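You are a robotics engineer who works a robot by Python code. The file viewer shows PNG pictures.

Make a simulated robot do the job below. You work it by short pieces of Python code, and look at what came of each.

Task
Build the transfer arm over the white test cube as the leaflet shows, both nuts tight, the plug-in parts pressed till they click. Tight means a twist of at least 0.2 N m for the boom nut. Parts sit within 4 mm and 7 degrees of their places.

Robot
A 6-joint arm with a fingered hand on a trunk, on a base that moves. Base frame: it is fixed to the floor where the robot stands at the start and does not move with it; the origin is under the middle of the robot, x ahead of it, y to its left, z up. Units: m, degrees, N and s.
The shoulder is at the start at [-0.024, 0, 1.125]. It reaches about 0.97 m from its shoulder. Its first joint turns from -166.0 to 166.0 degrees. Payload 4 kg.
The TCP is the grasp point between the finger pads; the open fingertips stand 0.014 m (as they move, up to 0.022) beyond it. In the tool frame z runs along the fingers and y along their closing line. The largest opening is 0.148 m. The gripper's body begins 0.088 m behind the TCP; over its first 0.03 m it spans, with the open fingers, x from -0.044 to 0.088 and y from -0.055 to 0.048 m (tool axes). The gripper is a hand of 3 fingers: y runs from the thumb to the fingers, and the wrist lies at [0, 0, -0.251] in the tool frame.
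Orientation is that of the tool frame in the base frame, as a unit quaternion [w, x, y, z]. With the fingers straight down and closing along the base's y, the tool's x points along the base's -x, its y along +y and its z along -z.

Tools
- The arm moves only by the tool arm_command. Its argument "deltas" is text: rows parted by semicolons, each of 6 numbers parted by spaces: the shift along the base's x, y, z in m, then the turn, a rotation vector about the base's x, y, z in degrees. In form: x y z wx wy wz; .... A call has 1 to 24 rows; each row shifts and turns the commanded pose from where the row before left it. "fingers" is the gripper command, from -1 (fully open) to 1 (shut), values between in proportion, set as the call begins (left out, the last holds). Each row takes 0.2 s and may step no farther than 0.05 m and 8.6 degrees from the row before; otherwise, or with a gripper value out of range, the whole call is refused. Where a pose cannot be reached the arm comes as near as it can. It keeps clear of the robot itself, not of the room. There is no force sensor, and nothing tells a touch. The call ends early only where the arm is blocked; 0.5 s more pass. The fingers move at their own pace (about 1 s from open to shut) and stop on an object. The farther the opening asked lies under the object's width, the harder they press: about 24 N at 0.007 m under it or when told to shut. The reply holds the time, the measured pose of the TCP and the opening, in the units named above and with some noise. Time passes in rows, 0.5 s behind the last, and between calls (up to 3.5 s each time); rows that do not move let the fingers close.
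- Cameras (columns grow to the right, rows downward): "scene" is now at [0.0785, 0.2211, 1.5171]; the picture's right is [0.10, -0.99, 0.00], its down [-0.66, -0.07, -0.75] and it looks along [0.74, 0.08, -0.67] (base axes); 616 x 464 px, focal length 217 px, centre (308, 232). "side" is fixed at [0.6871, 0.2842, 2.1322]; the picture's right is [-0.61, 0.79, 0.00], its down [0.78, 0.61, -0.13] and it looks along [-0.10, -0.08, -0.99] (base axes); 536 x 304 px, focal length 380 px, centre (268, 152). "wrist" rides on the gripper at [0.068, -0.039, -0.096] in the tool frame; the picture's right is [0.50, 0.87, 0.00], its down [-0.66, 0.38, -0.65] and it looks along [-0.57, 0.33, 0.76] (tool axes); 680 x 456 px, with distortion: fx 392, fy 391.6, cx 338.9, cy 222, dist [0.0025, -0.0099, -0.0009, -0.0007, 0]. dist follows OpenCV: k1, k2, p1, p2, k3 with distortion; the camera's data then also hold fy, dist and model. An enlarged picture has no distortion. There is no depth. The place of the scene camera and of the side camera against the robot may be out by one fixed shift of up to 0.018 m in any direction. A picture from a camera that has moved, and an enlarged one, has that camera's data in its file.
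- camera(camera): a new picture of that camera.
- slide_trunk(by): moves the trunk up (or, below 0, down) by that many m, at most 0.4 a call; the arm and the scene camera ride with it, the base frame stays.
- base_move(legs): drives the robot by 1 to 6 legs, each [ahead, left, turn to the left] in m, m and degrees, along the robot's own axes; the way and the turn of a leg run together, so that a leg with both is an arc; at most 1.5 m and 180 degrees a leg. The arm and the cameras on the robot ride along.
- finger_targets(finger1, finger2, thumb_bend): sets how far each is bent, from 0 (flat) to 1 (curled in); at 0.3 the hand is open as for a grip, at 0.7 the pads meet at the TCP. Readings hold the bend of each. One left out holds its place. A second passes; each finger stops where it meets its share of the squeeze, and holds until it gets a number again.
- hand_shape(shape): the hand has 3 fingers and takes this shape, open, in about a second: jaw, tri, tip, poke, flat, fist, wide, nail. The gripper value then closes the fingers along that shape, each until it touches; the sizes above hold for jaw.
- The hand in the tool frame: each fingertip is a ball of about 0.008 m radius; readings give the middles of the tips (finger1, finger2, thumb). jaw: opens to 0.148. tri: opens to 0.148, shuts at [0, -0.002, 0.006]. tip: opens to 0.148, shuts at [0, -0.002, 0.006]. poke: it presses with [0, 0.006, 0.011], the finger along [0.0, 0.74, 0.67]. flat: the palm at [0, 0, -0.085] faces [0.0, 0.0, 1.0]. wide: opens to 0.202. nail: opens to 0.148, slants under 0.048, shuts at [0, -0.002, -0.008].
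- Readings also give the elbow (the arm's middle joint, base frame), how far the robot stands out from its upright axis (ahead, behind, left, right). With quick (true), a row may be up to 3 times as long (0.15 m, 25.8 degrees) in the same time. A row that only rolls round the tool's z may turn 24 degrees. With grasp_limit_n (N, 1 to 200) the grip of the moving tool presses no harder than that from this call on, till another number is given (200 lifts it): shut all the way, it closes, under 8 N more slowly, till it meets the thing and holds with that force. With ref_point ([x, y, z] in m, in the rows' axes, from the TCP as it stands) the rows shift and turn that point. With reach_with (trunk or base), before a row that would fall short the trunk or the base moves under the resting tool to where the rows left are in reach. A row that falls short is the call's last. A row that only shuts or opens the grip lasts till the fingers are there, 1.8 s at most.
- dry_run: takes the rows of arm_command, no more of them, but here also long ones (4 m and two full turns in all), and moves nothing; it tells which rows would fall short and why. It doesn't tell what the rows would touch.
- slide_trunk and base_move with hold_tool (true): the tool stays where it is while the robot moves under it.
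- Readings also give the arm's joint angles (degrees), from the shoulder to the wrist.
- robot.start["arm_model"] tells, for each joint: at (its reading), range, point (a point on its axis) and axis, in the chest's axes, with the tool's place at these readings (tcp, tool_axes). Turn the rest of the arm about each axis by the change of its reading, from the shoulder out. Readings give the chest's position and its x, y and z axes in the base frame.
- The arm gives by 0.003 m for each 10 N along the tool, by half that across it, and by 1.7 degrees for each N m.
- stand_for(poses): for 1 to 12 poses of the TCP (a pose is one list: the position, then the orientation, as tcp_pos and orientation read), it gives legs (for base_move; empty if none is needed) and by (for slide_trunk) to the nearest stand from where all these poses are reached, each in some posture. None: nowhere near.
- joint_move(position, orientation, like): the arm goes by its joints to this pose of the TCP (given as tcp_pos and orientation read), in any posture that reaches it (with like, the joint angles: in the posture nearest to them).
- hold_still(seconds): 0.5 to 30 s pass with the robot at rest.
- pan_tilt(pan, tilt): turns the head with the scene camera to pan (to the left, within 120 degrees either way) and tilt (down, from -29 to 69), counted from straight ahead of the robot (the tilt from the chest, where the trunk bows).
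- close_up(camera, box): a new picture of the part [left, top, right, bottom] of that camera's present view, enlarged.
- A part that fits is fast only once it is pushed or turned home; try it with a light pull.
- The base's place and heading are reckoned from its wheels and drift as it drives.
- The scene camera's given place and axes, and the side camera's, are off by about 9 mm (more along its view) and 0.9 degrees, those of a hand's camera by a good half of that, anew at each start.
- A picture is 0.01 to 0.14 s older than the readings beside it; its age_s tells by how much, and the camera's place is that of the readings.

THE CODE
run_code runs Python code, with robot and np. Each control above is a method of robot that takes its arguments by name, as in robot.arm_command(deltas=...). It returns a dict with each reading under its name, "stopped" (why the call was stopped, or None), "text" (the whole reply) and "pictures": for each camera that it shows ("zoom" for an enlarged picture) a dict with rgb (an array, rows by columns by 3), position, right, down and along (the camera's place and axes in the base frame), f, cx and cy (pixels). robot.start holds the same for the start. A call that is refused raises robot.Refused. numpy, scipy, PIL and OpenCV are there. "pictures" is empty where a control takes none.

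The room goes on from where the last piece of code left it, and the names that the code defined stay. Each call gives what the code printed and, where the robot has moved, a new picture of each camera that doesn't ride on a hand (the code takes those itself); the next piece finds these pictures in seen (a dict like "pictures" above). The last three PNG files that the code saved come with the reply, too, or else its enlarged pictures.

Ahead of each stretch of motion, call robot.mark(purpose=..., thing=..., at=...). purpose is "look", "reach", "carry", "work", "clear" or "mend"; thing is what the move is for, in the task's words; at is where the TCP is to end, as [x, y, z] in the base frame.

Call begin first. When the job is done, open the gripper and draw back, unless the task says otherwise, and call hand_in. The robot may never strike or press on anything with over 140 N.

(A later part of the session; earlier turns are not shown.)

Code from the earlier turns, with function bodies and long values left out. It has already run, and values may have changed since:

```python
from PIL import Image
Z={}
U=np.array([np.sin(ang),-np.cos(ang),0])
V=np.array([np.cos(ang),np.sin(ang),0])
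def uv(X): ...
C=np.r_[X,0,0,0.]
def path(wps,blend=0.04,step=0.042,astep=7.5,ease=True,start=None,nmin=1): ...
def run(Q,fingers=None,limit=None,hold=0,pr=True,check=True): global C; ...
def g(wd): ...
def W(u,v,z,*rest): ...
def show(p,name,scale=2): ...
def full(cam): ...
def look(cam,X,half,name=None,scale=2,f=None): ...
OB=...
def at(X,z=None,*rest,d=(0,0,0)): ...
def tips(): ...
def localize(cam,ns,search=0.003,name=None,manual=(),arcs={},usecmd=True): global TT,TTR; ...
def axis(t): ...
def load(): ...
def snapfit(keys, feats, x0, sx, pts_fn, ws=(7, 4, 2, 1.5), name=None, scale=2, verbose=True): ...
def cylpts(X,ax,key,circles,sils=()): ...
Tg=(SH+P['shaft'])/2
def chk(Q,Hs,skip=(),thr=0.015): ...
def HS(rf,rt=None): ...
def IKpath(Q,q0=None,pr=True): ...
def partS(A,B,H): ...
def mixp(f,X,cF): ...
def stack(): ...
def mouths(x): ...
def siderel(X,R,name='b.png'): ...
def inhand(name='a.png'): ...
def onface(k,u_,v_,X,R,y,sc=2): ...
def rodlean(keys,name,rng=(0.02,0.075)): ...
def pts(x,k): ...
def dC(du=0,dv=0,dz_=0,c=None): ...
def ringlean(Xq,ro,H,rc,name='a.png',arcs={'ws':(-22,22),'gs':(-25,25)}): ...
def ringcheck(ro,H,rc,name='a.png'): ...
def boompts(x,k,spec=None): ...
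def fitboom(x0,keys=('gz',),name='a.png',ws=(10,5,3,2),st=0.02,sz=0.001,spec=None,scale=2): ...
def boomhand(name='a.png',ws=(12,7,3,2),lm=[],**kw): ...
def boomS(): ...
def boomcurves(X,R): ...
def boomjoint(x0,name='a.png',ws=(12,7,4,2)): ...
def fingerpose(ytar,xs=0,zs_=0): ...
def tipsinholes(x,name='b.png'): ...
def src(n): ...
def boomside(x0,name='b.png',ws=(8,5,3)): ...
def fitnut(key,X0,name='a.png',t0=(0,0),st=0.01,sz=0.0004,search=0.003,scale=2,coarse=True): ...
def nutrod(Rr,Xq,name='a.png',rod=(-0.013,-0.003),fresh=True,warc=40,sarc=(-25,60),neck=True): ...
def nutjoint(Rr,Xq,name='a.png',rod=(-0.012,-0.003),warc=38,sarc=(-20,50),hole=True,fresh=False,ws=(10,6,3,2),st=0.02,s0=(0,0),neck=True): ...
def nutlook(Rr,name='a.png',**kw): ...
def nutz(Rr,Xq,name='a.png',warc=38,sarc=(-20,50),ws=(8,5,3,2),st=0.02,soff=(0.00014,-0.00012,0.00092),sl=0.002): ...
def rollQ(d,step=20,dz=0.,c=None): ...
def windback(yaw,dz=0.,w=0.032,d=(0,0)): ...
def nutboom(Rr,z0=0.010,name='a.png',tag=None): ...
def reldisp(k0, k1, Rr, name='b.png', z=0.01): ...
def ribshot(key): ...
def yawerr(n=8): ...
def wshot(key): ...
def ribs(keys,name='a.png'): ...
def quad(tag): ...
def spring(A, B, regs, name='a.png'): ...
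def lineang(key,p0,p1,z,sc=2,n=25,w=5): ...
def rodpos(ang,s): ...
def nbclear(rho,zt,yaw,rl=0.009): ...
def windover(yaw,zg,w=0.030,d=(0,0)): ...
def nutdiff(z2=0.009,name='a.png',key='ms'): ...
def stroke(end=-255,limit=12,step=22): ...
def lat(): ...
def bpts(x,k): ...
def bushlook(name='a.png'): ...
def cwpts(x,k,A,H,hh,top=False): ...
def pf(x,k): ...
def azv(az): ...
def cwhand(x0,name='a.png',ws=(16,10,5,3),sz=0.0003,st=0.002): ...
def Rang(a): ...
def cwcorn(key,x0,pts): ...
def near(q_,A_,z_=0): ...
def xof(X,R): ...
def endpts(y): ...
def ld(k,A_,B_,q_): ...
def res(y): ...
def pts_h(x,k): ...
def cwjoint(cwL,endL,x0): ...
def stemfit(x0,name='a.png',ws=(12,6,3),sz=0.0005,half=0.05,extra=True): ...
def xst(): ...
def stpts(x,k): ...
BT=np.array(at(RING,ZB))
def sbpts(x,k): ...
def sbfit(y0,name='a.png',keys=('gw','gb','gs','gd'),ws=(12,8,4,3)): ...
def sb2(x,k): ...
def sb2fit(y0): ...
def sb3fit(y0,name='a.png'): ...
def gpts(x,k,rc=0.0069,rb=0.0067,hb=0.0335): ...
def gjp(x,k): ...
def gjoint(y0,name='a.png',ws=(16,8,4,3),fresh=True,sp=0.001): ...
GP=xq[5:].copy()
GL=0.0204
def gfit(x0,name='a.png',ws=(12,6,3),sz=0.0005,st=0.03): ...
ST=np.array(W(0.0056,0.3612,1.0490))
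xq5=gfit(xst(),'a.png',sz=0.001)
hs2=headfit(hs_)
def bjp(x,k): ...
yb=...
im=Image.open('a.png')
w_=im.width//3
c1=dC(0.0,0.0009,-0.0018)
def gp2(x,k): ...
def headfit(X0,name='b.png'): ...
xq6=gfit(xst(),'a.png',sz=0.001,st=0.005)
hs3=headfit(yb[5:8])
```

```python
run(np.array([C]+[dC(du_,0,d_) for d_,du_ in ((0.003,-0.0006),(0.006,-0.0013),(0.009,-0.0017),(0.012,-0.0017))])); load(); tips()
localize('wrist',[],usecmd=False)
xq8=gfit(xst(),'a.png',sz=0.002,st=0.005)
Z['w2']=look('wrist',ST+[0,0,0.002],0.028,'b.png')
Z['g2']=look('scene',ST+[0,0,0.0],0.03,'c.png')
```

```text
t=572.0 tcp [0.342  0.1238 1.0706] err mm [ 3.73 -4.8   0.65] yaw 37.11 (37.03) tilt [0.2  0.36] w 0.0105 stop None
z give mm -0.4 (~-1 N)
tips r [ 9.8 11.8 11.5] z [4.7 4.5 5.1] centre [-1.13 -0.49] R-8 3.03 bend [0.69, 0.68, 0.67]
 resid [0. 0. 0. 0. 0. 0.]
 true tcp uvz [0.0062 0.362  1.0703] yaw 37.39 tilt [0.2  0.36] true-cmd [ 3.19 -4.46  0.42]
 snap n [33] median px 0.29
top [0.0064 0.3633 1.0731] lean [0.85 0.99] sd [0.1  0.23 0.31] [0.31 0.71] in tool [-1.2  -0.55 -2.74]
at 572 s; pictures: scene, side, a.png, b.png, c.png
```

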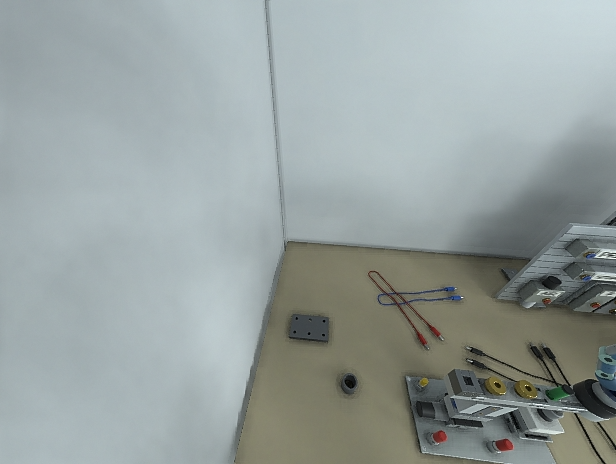

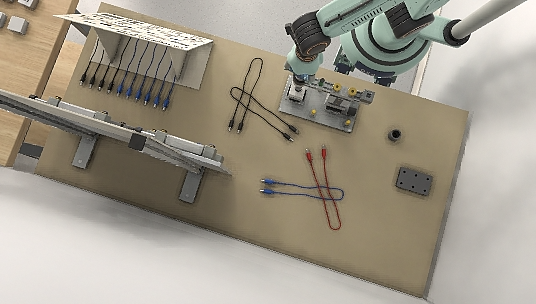

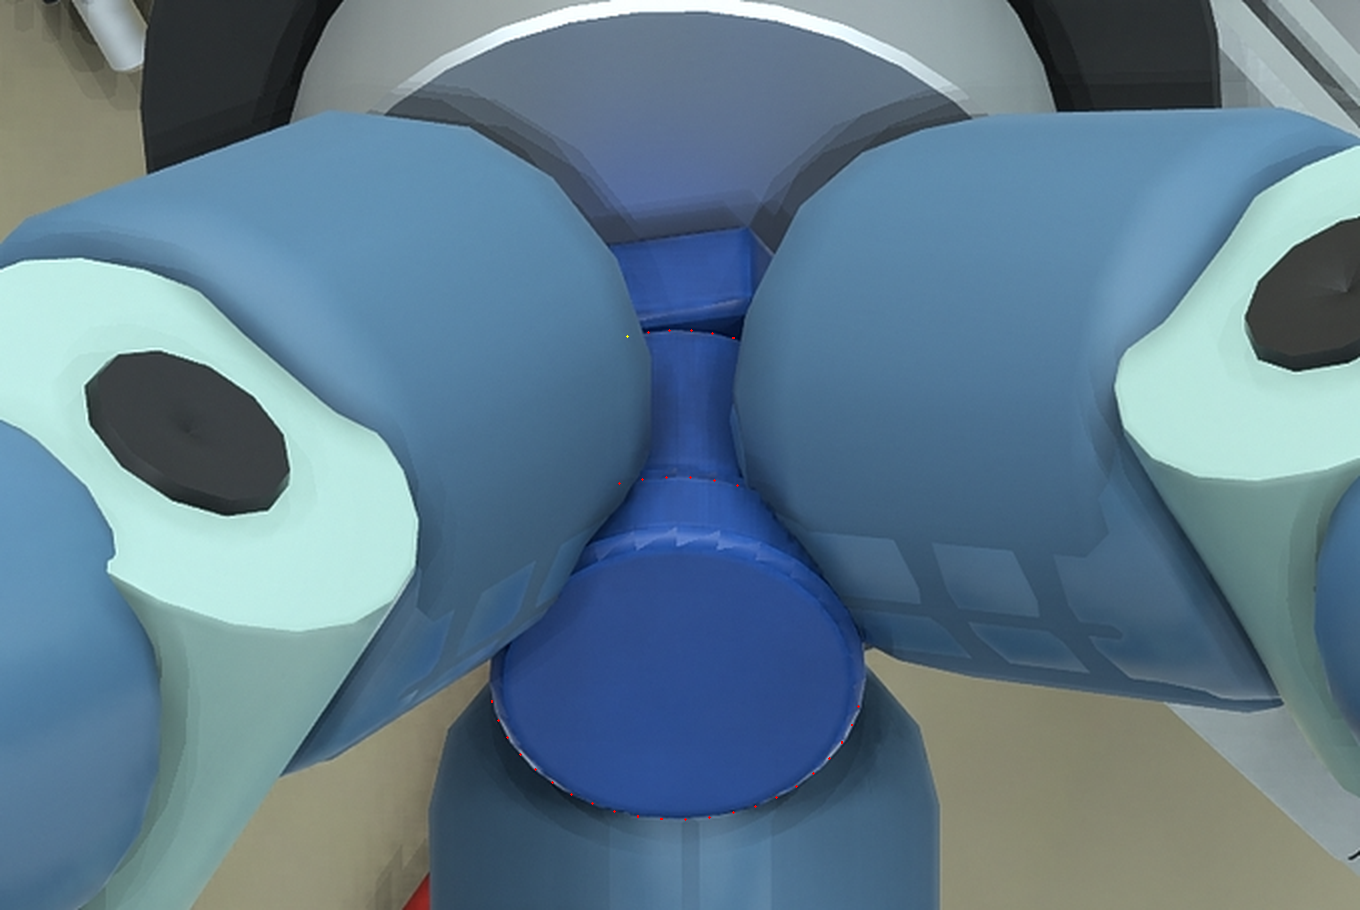

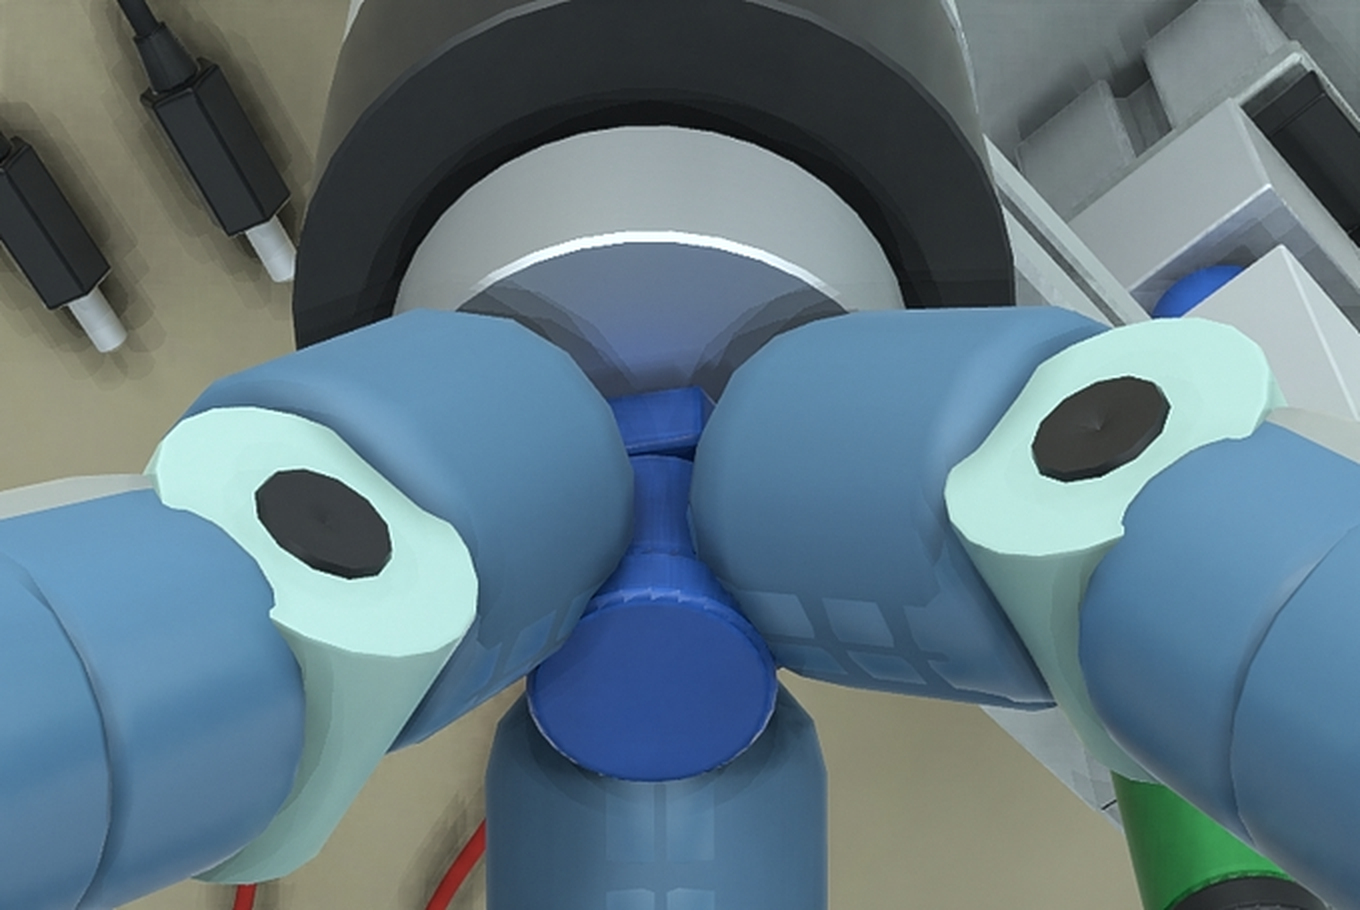

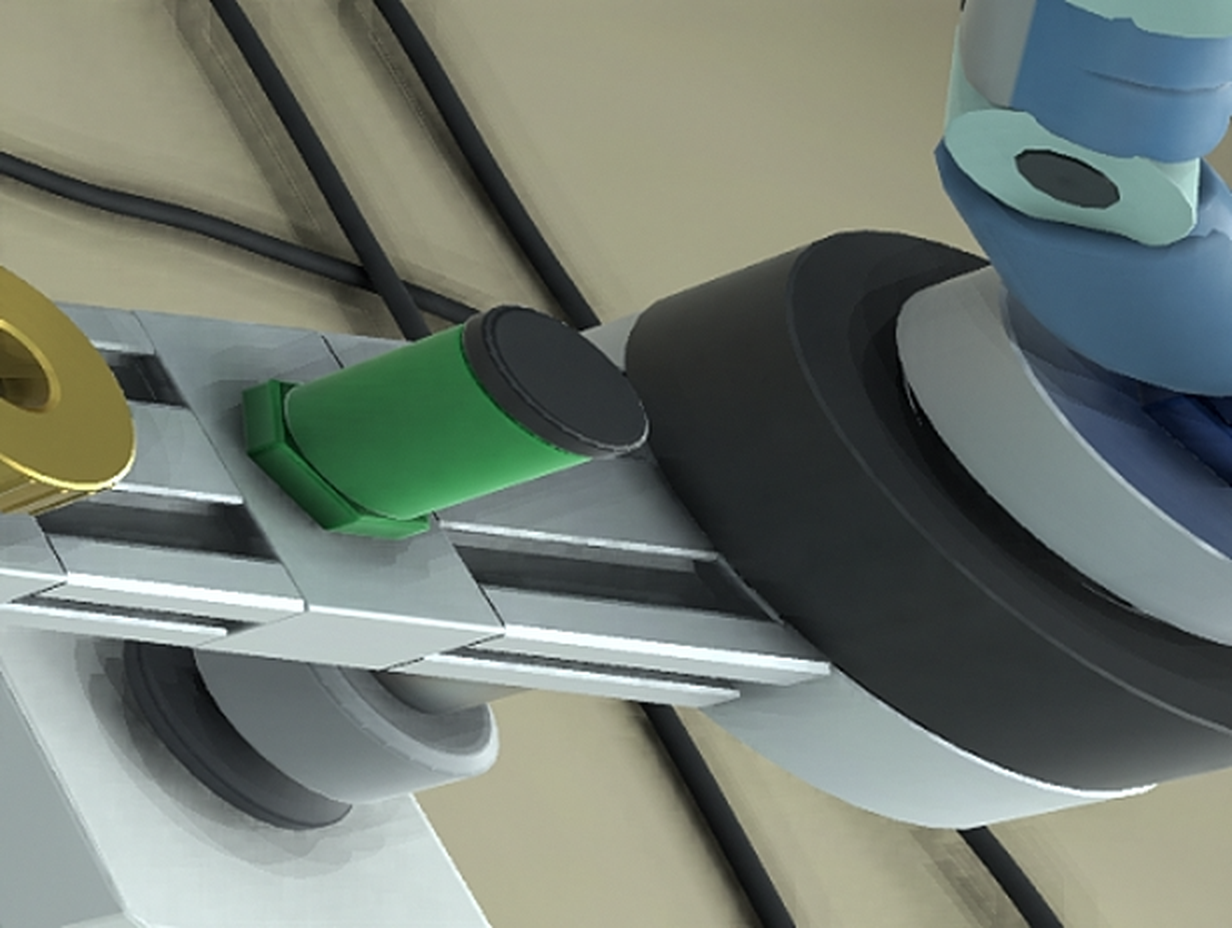

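```python
run(np.array([C]+[dC(du_,dv_,-d_) for d_,du_,dv_ in ((0.002,-0.0002,-0.0002),(0.0046,-0.0003,-0.0003))])); load(); tips()
localize('wrist',[],usecmd=False)
xq9=gfit(xst(),'a.png',sz=0.002,st=0.005)
Z['g3']=look('scene',ST+[0,0,0.0],0.03,'c.png')
Z['gd']=look('side',BT-[0,0,0.06]-0.04*U,0.08,'b.png')
```

```text
t=572.9 tcp [0.3409 0.1255 1.0667] err mm [ 3.   -3.34  1.43] yaw 37.03 (37.03) tilt [0.19 0.19] w 0.0105 stop None
z give mm -0.2 (~-1 N)
tips r [ 9.8 11.8 11.5] z [4.7 4.5 5.1] centre [-1.13 -0.49] R-8 3.03 bend [0.69, 0.69, 0.67]
 resid [ 0. -0.  0.  0.  0.  0.]
 true tcp uvz [0.0049 0.3615 1.066 ] yaw 37.32 tilt [0.19 0.19] true-cmd [ 2.67 -3.57  0.66]
 snap n [32] median px 0.36
top [0.0051 0.3628 1.0688] lean [0.76 0.14] sd [0.11 0.23 0.3 ] [0.33 0.72] in tool [-1.16 -0.57 -2.86]
at 573 s; pictures: scene, side, a.png, c.png, b.png
```

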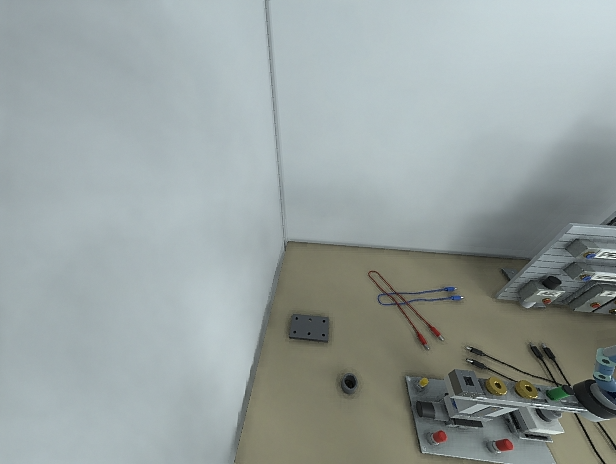

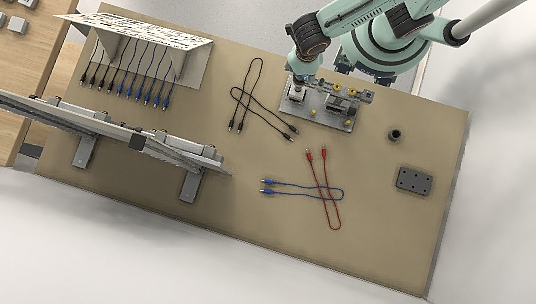

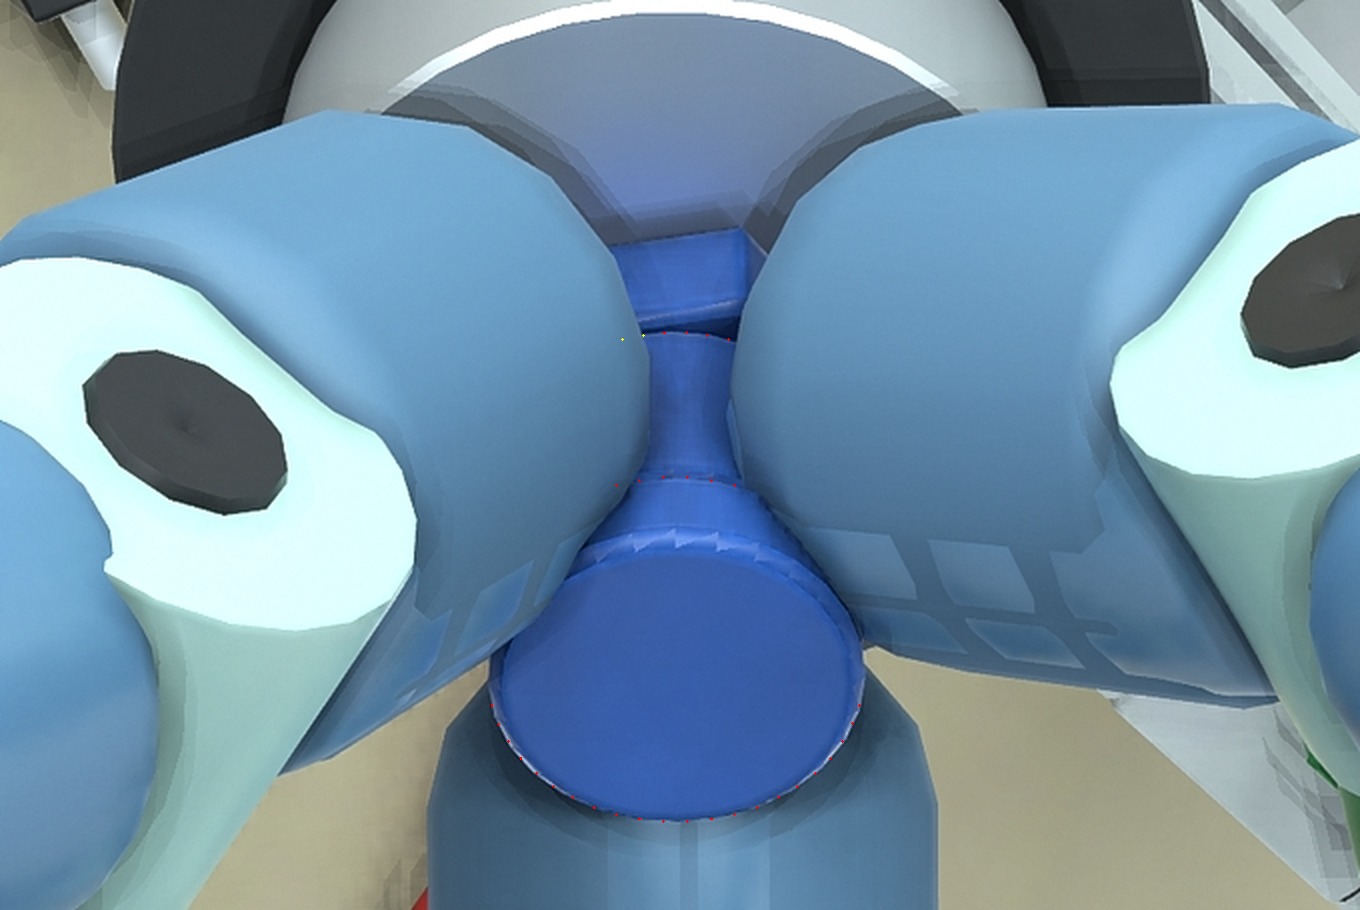

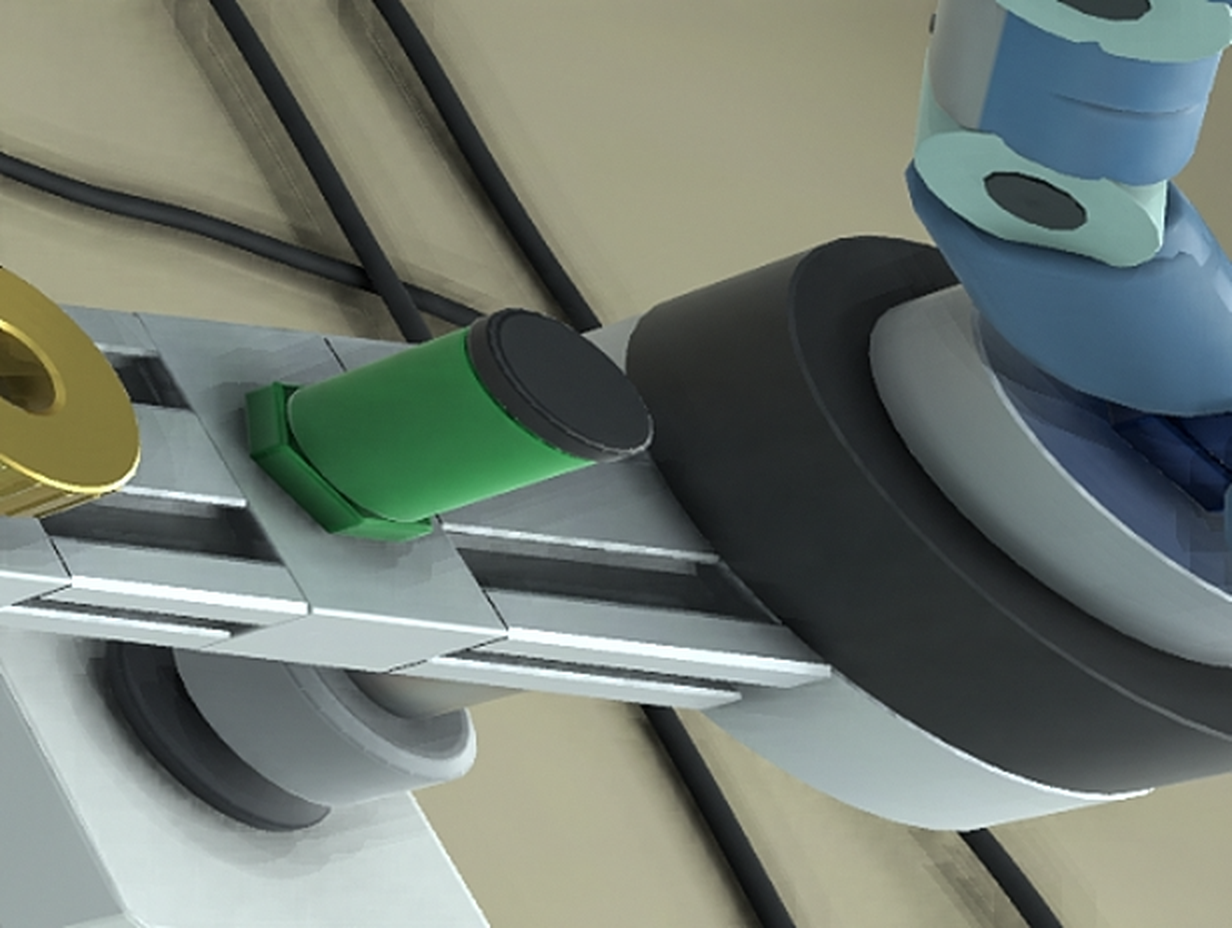

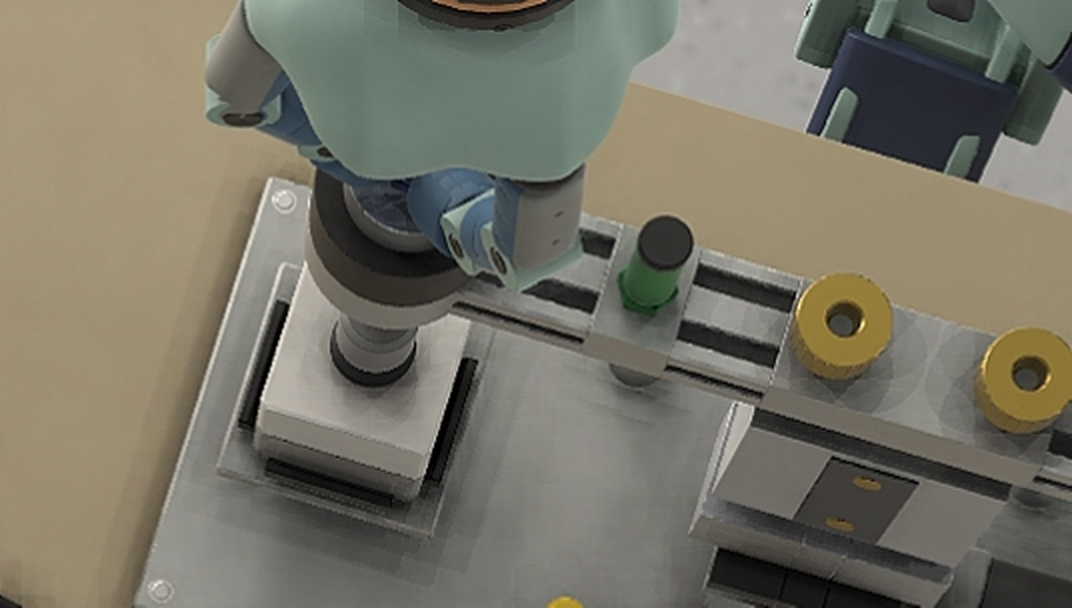

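```python
OB['bplug']=[(ST[:2].copy(),0.008,1.07)]
cE=dC(0.05,-0.03,0.16); cE[3]=30
robot.mark(purpose='clear',thing='blue plug',at=[float(v) for v in TT+0.05*U-0.03*V+[0,0,0.16]])
Q=np.array([C,C,C]+[C+[0,0,d_,0,0,0] for d_ in (0.003,0.014,0.034)])
Q2=path([C+[0,0,0.08,0,0,0],cE],blend=0.03,step=0.035,start=Q[-1])
chk(Q2,HS(0.082),thr=0.04); chk(Q,HS(0.035),skip=('bplug',),thr=0.03); IKpath(np.vstack([Q,Q2]))
run(Q,fingers=g(0.05)); run(Q2,fingers=-1); tips()
xb=boomside(np.r_[at(Tg,1.011),np.radians(0),0,0],name='c.png')
Z['gs']=look('scene',at(Tg,0.93)+0.02*U,0.14,'a.png')
Z['gd']=look('side',at(Tg,0.9)+0.02*U,0.14,'b.png')
```

```text
6 rows; near {}
5 rows; near {'stem': 12.0, 'green': 29.5, 'bushB': 19.2}
 min [  48.  -10.   92.    8.   62. -160.] max [  61.   -7.  118.    9.   89. -158.    0.] end [  61.   -7.   92.    9.   89. -160.]
t=575.1 tcp [0.3404 0.1267 1.1024] err mm [ 2.52 -2.1   3.05] yaw 36.99 (37.03) tilt [0.16 0.09] w 0.052 stop None
t=576.8 tcp [0.328  0.0666 1.226 ] err mm [ 0.69 -4.89  0.69] yaw 30.03 (30.00) tilt [ 0.3  -0.07] w 0.147 stop None
tips r [81.7 81.9 82.9] z [5.4 5.9 6.2] centre [-0.14 -0.73] R-8 74.17 bend [0.29, 0.3, 0.31]
 snap n [173] median px 0.81
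centre [-0.35  0.63  0.01] ang -0.41 ring [0.0052 0.3621 1.011 ]
at 577 s; pictures: scene, side, c.png, a.png, b.png
```

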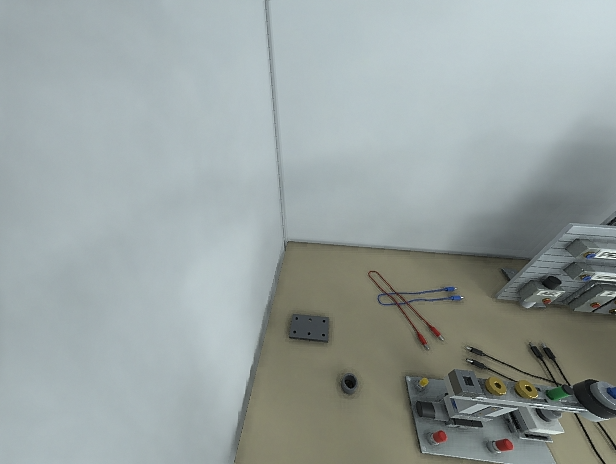

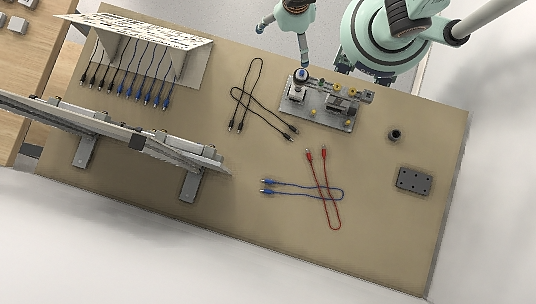

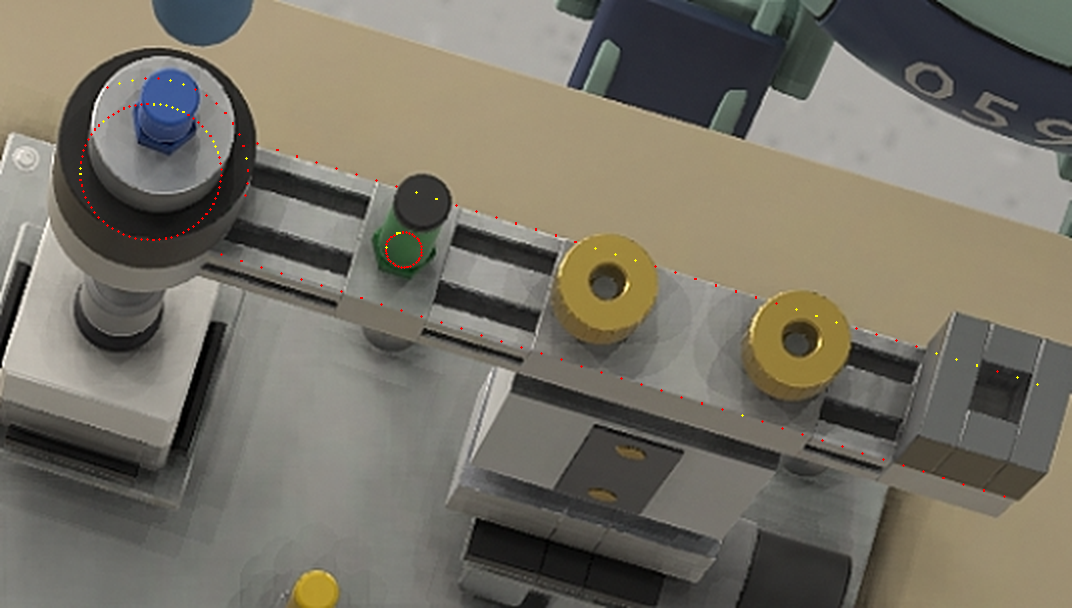

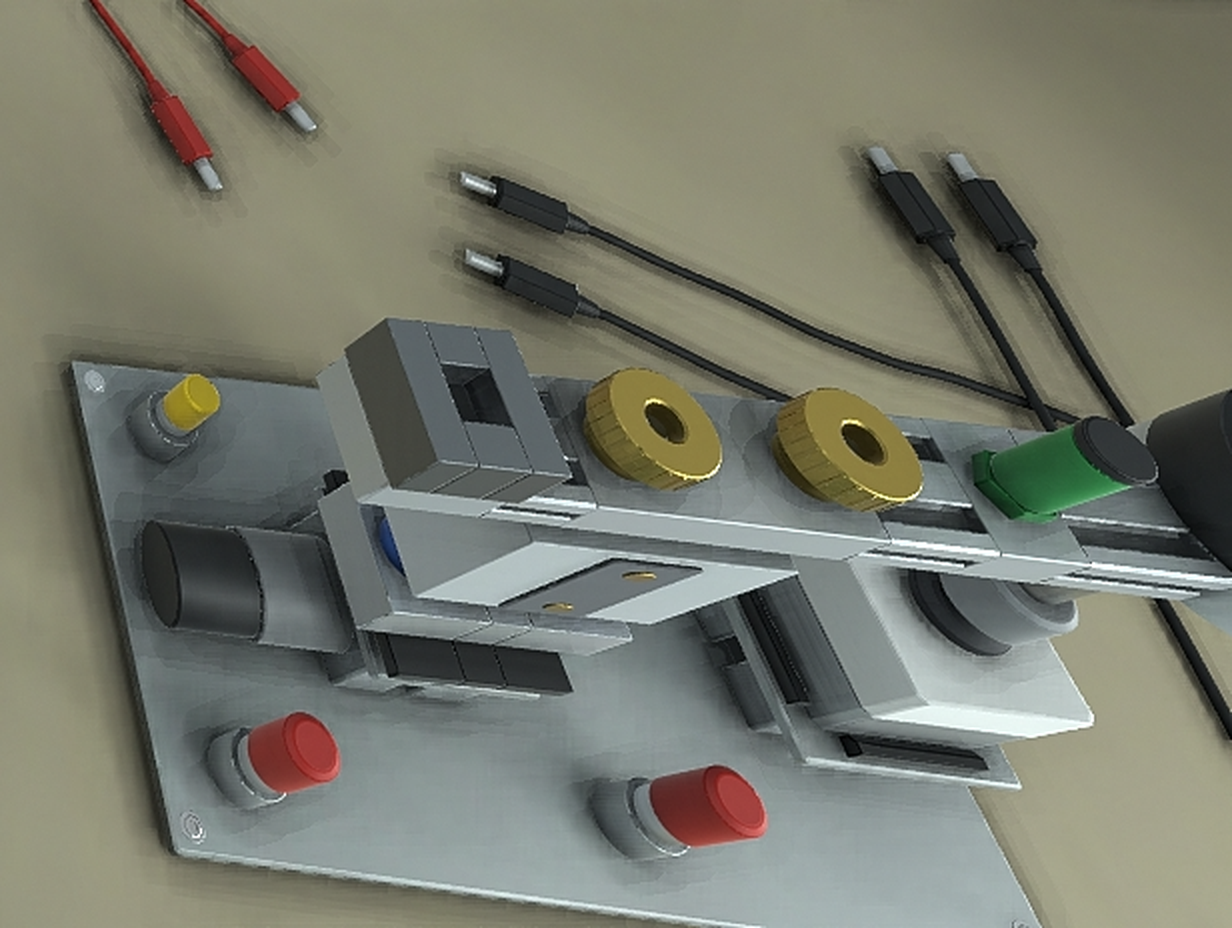

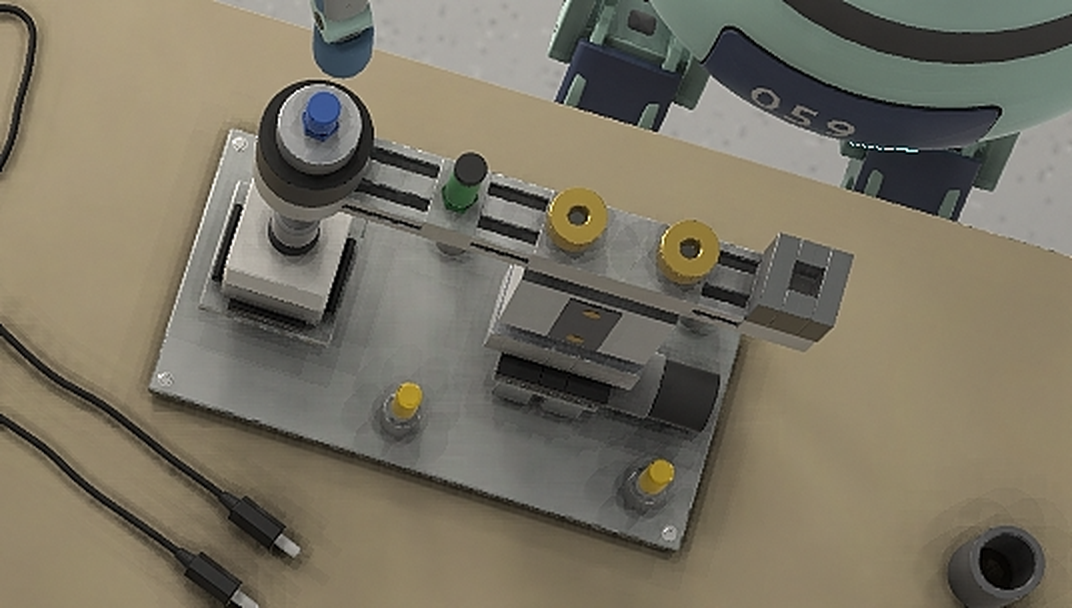

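```python
Z['gw']=full('wrist'); show('gw','a.png',2)
Z['gd']=look('side',W(-0.15,0.55,0.82),0.36,'b.png')
Z['gs']=look('scene',ST,0.03,'c.png')
```

```text
at 577 s; pictures: a.png, b.png, c.png
```

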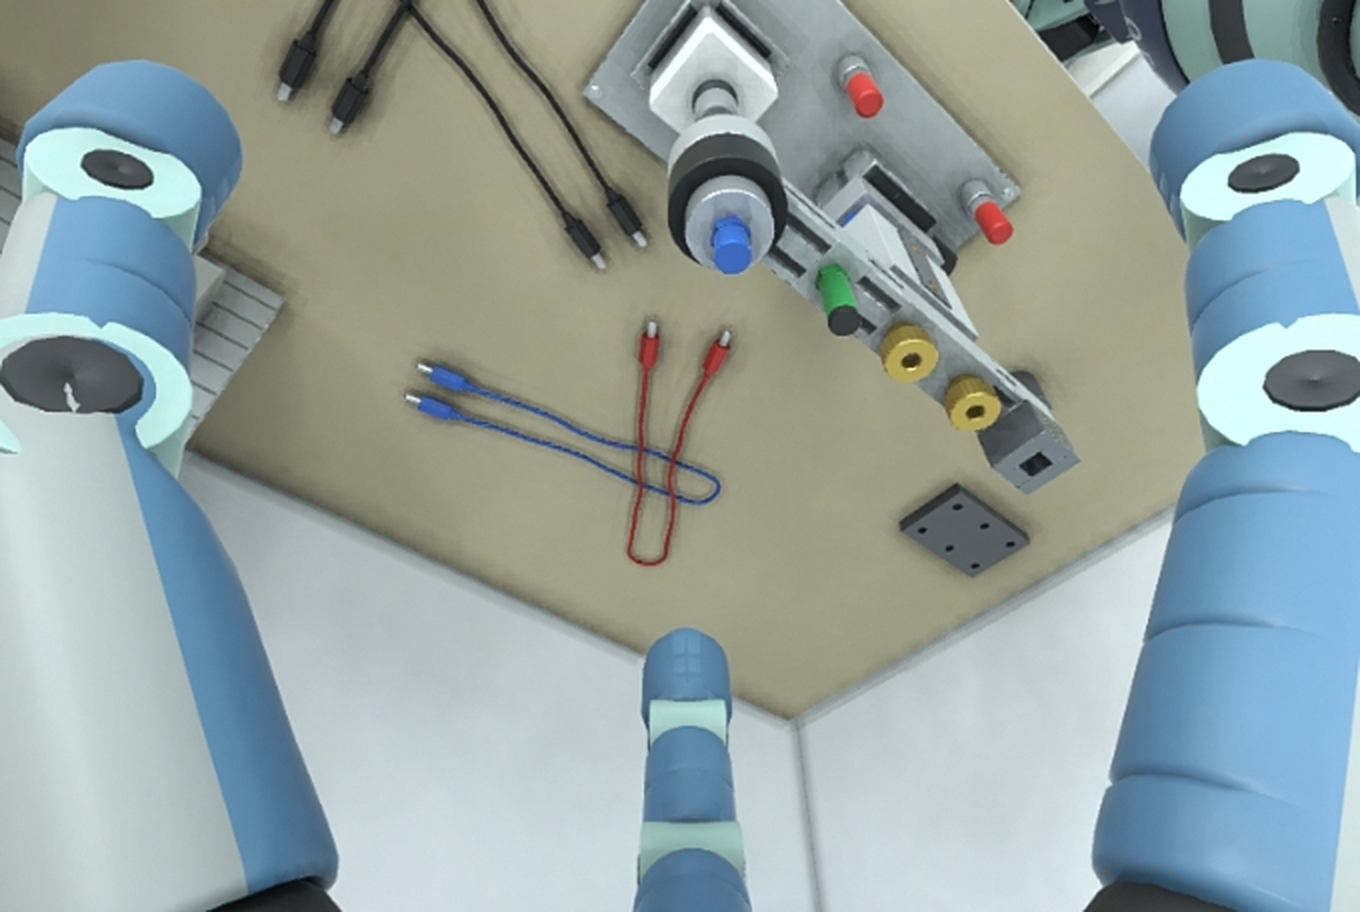

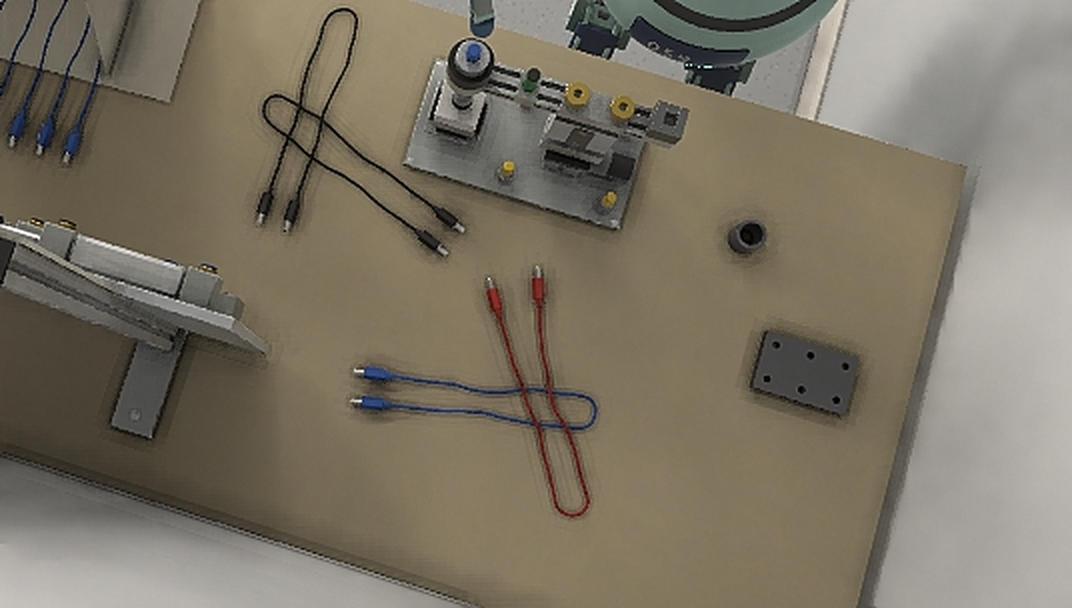

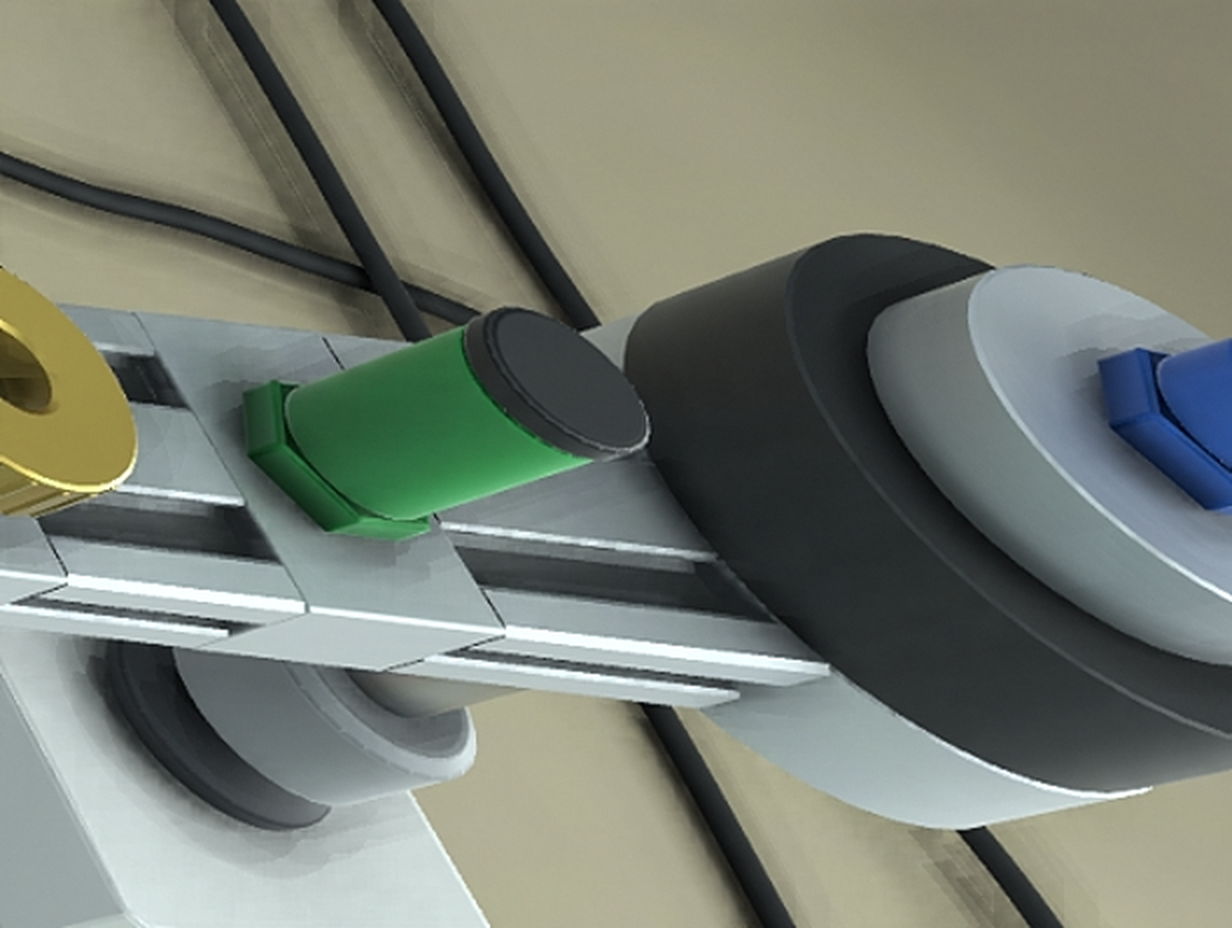

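Request:
hand_in()

```text
Handed in.
```

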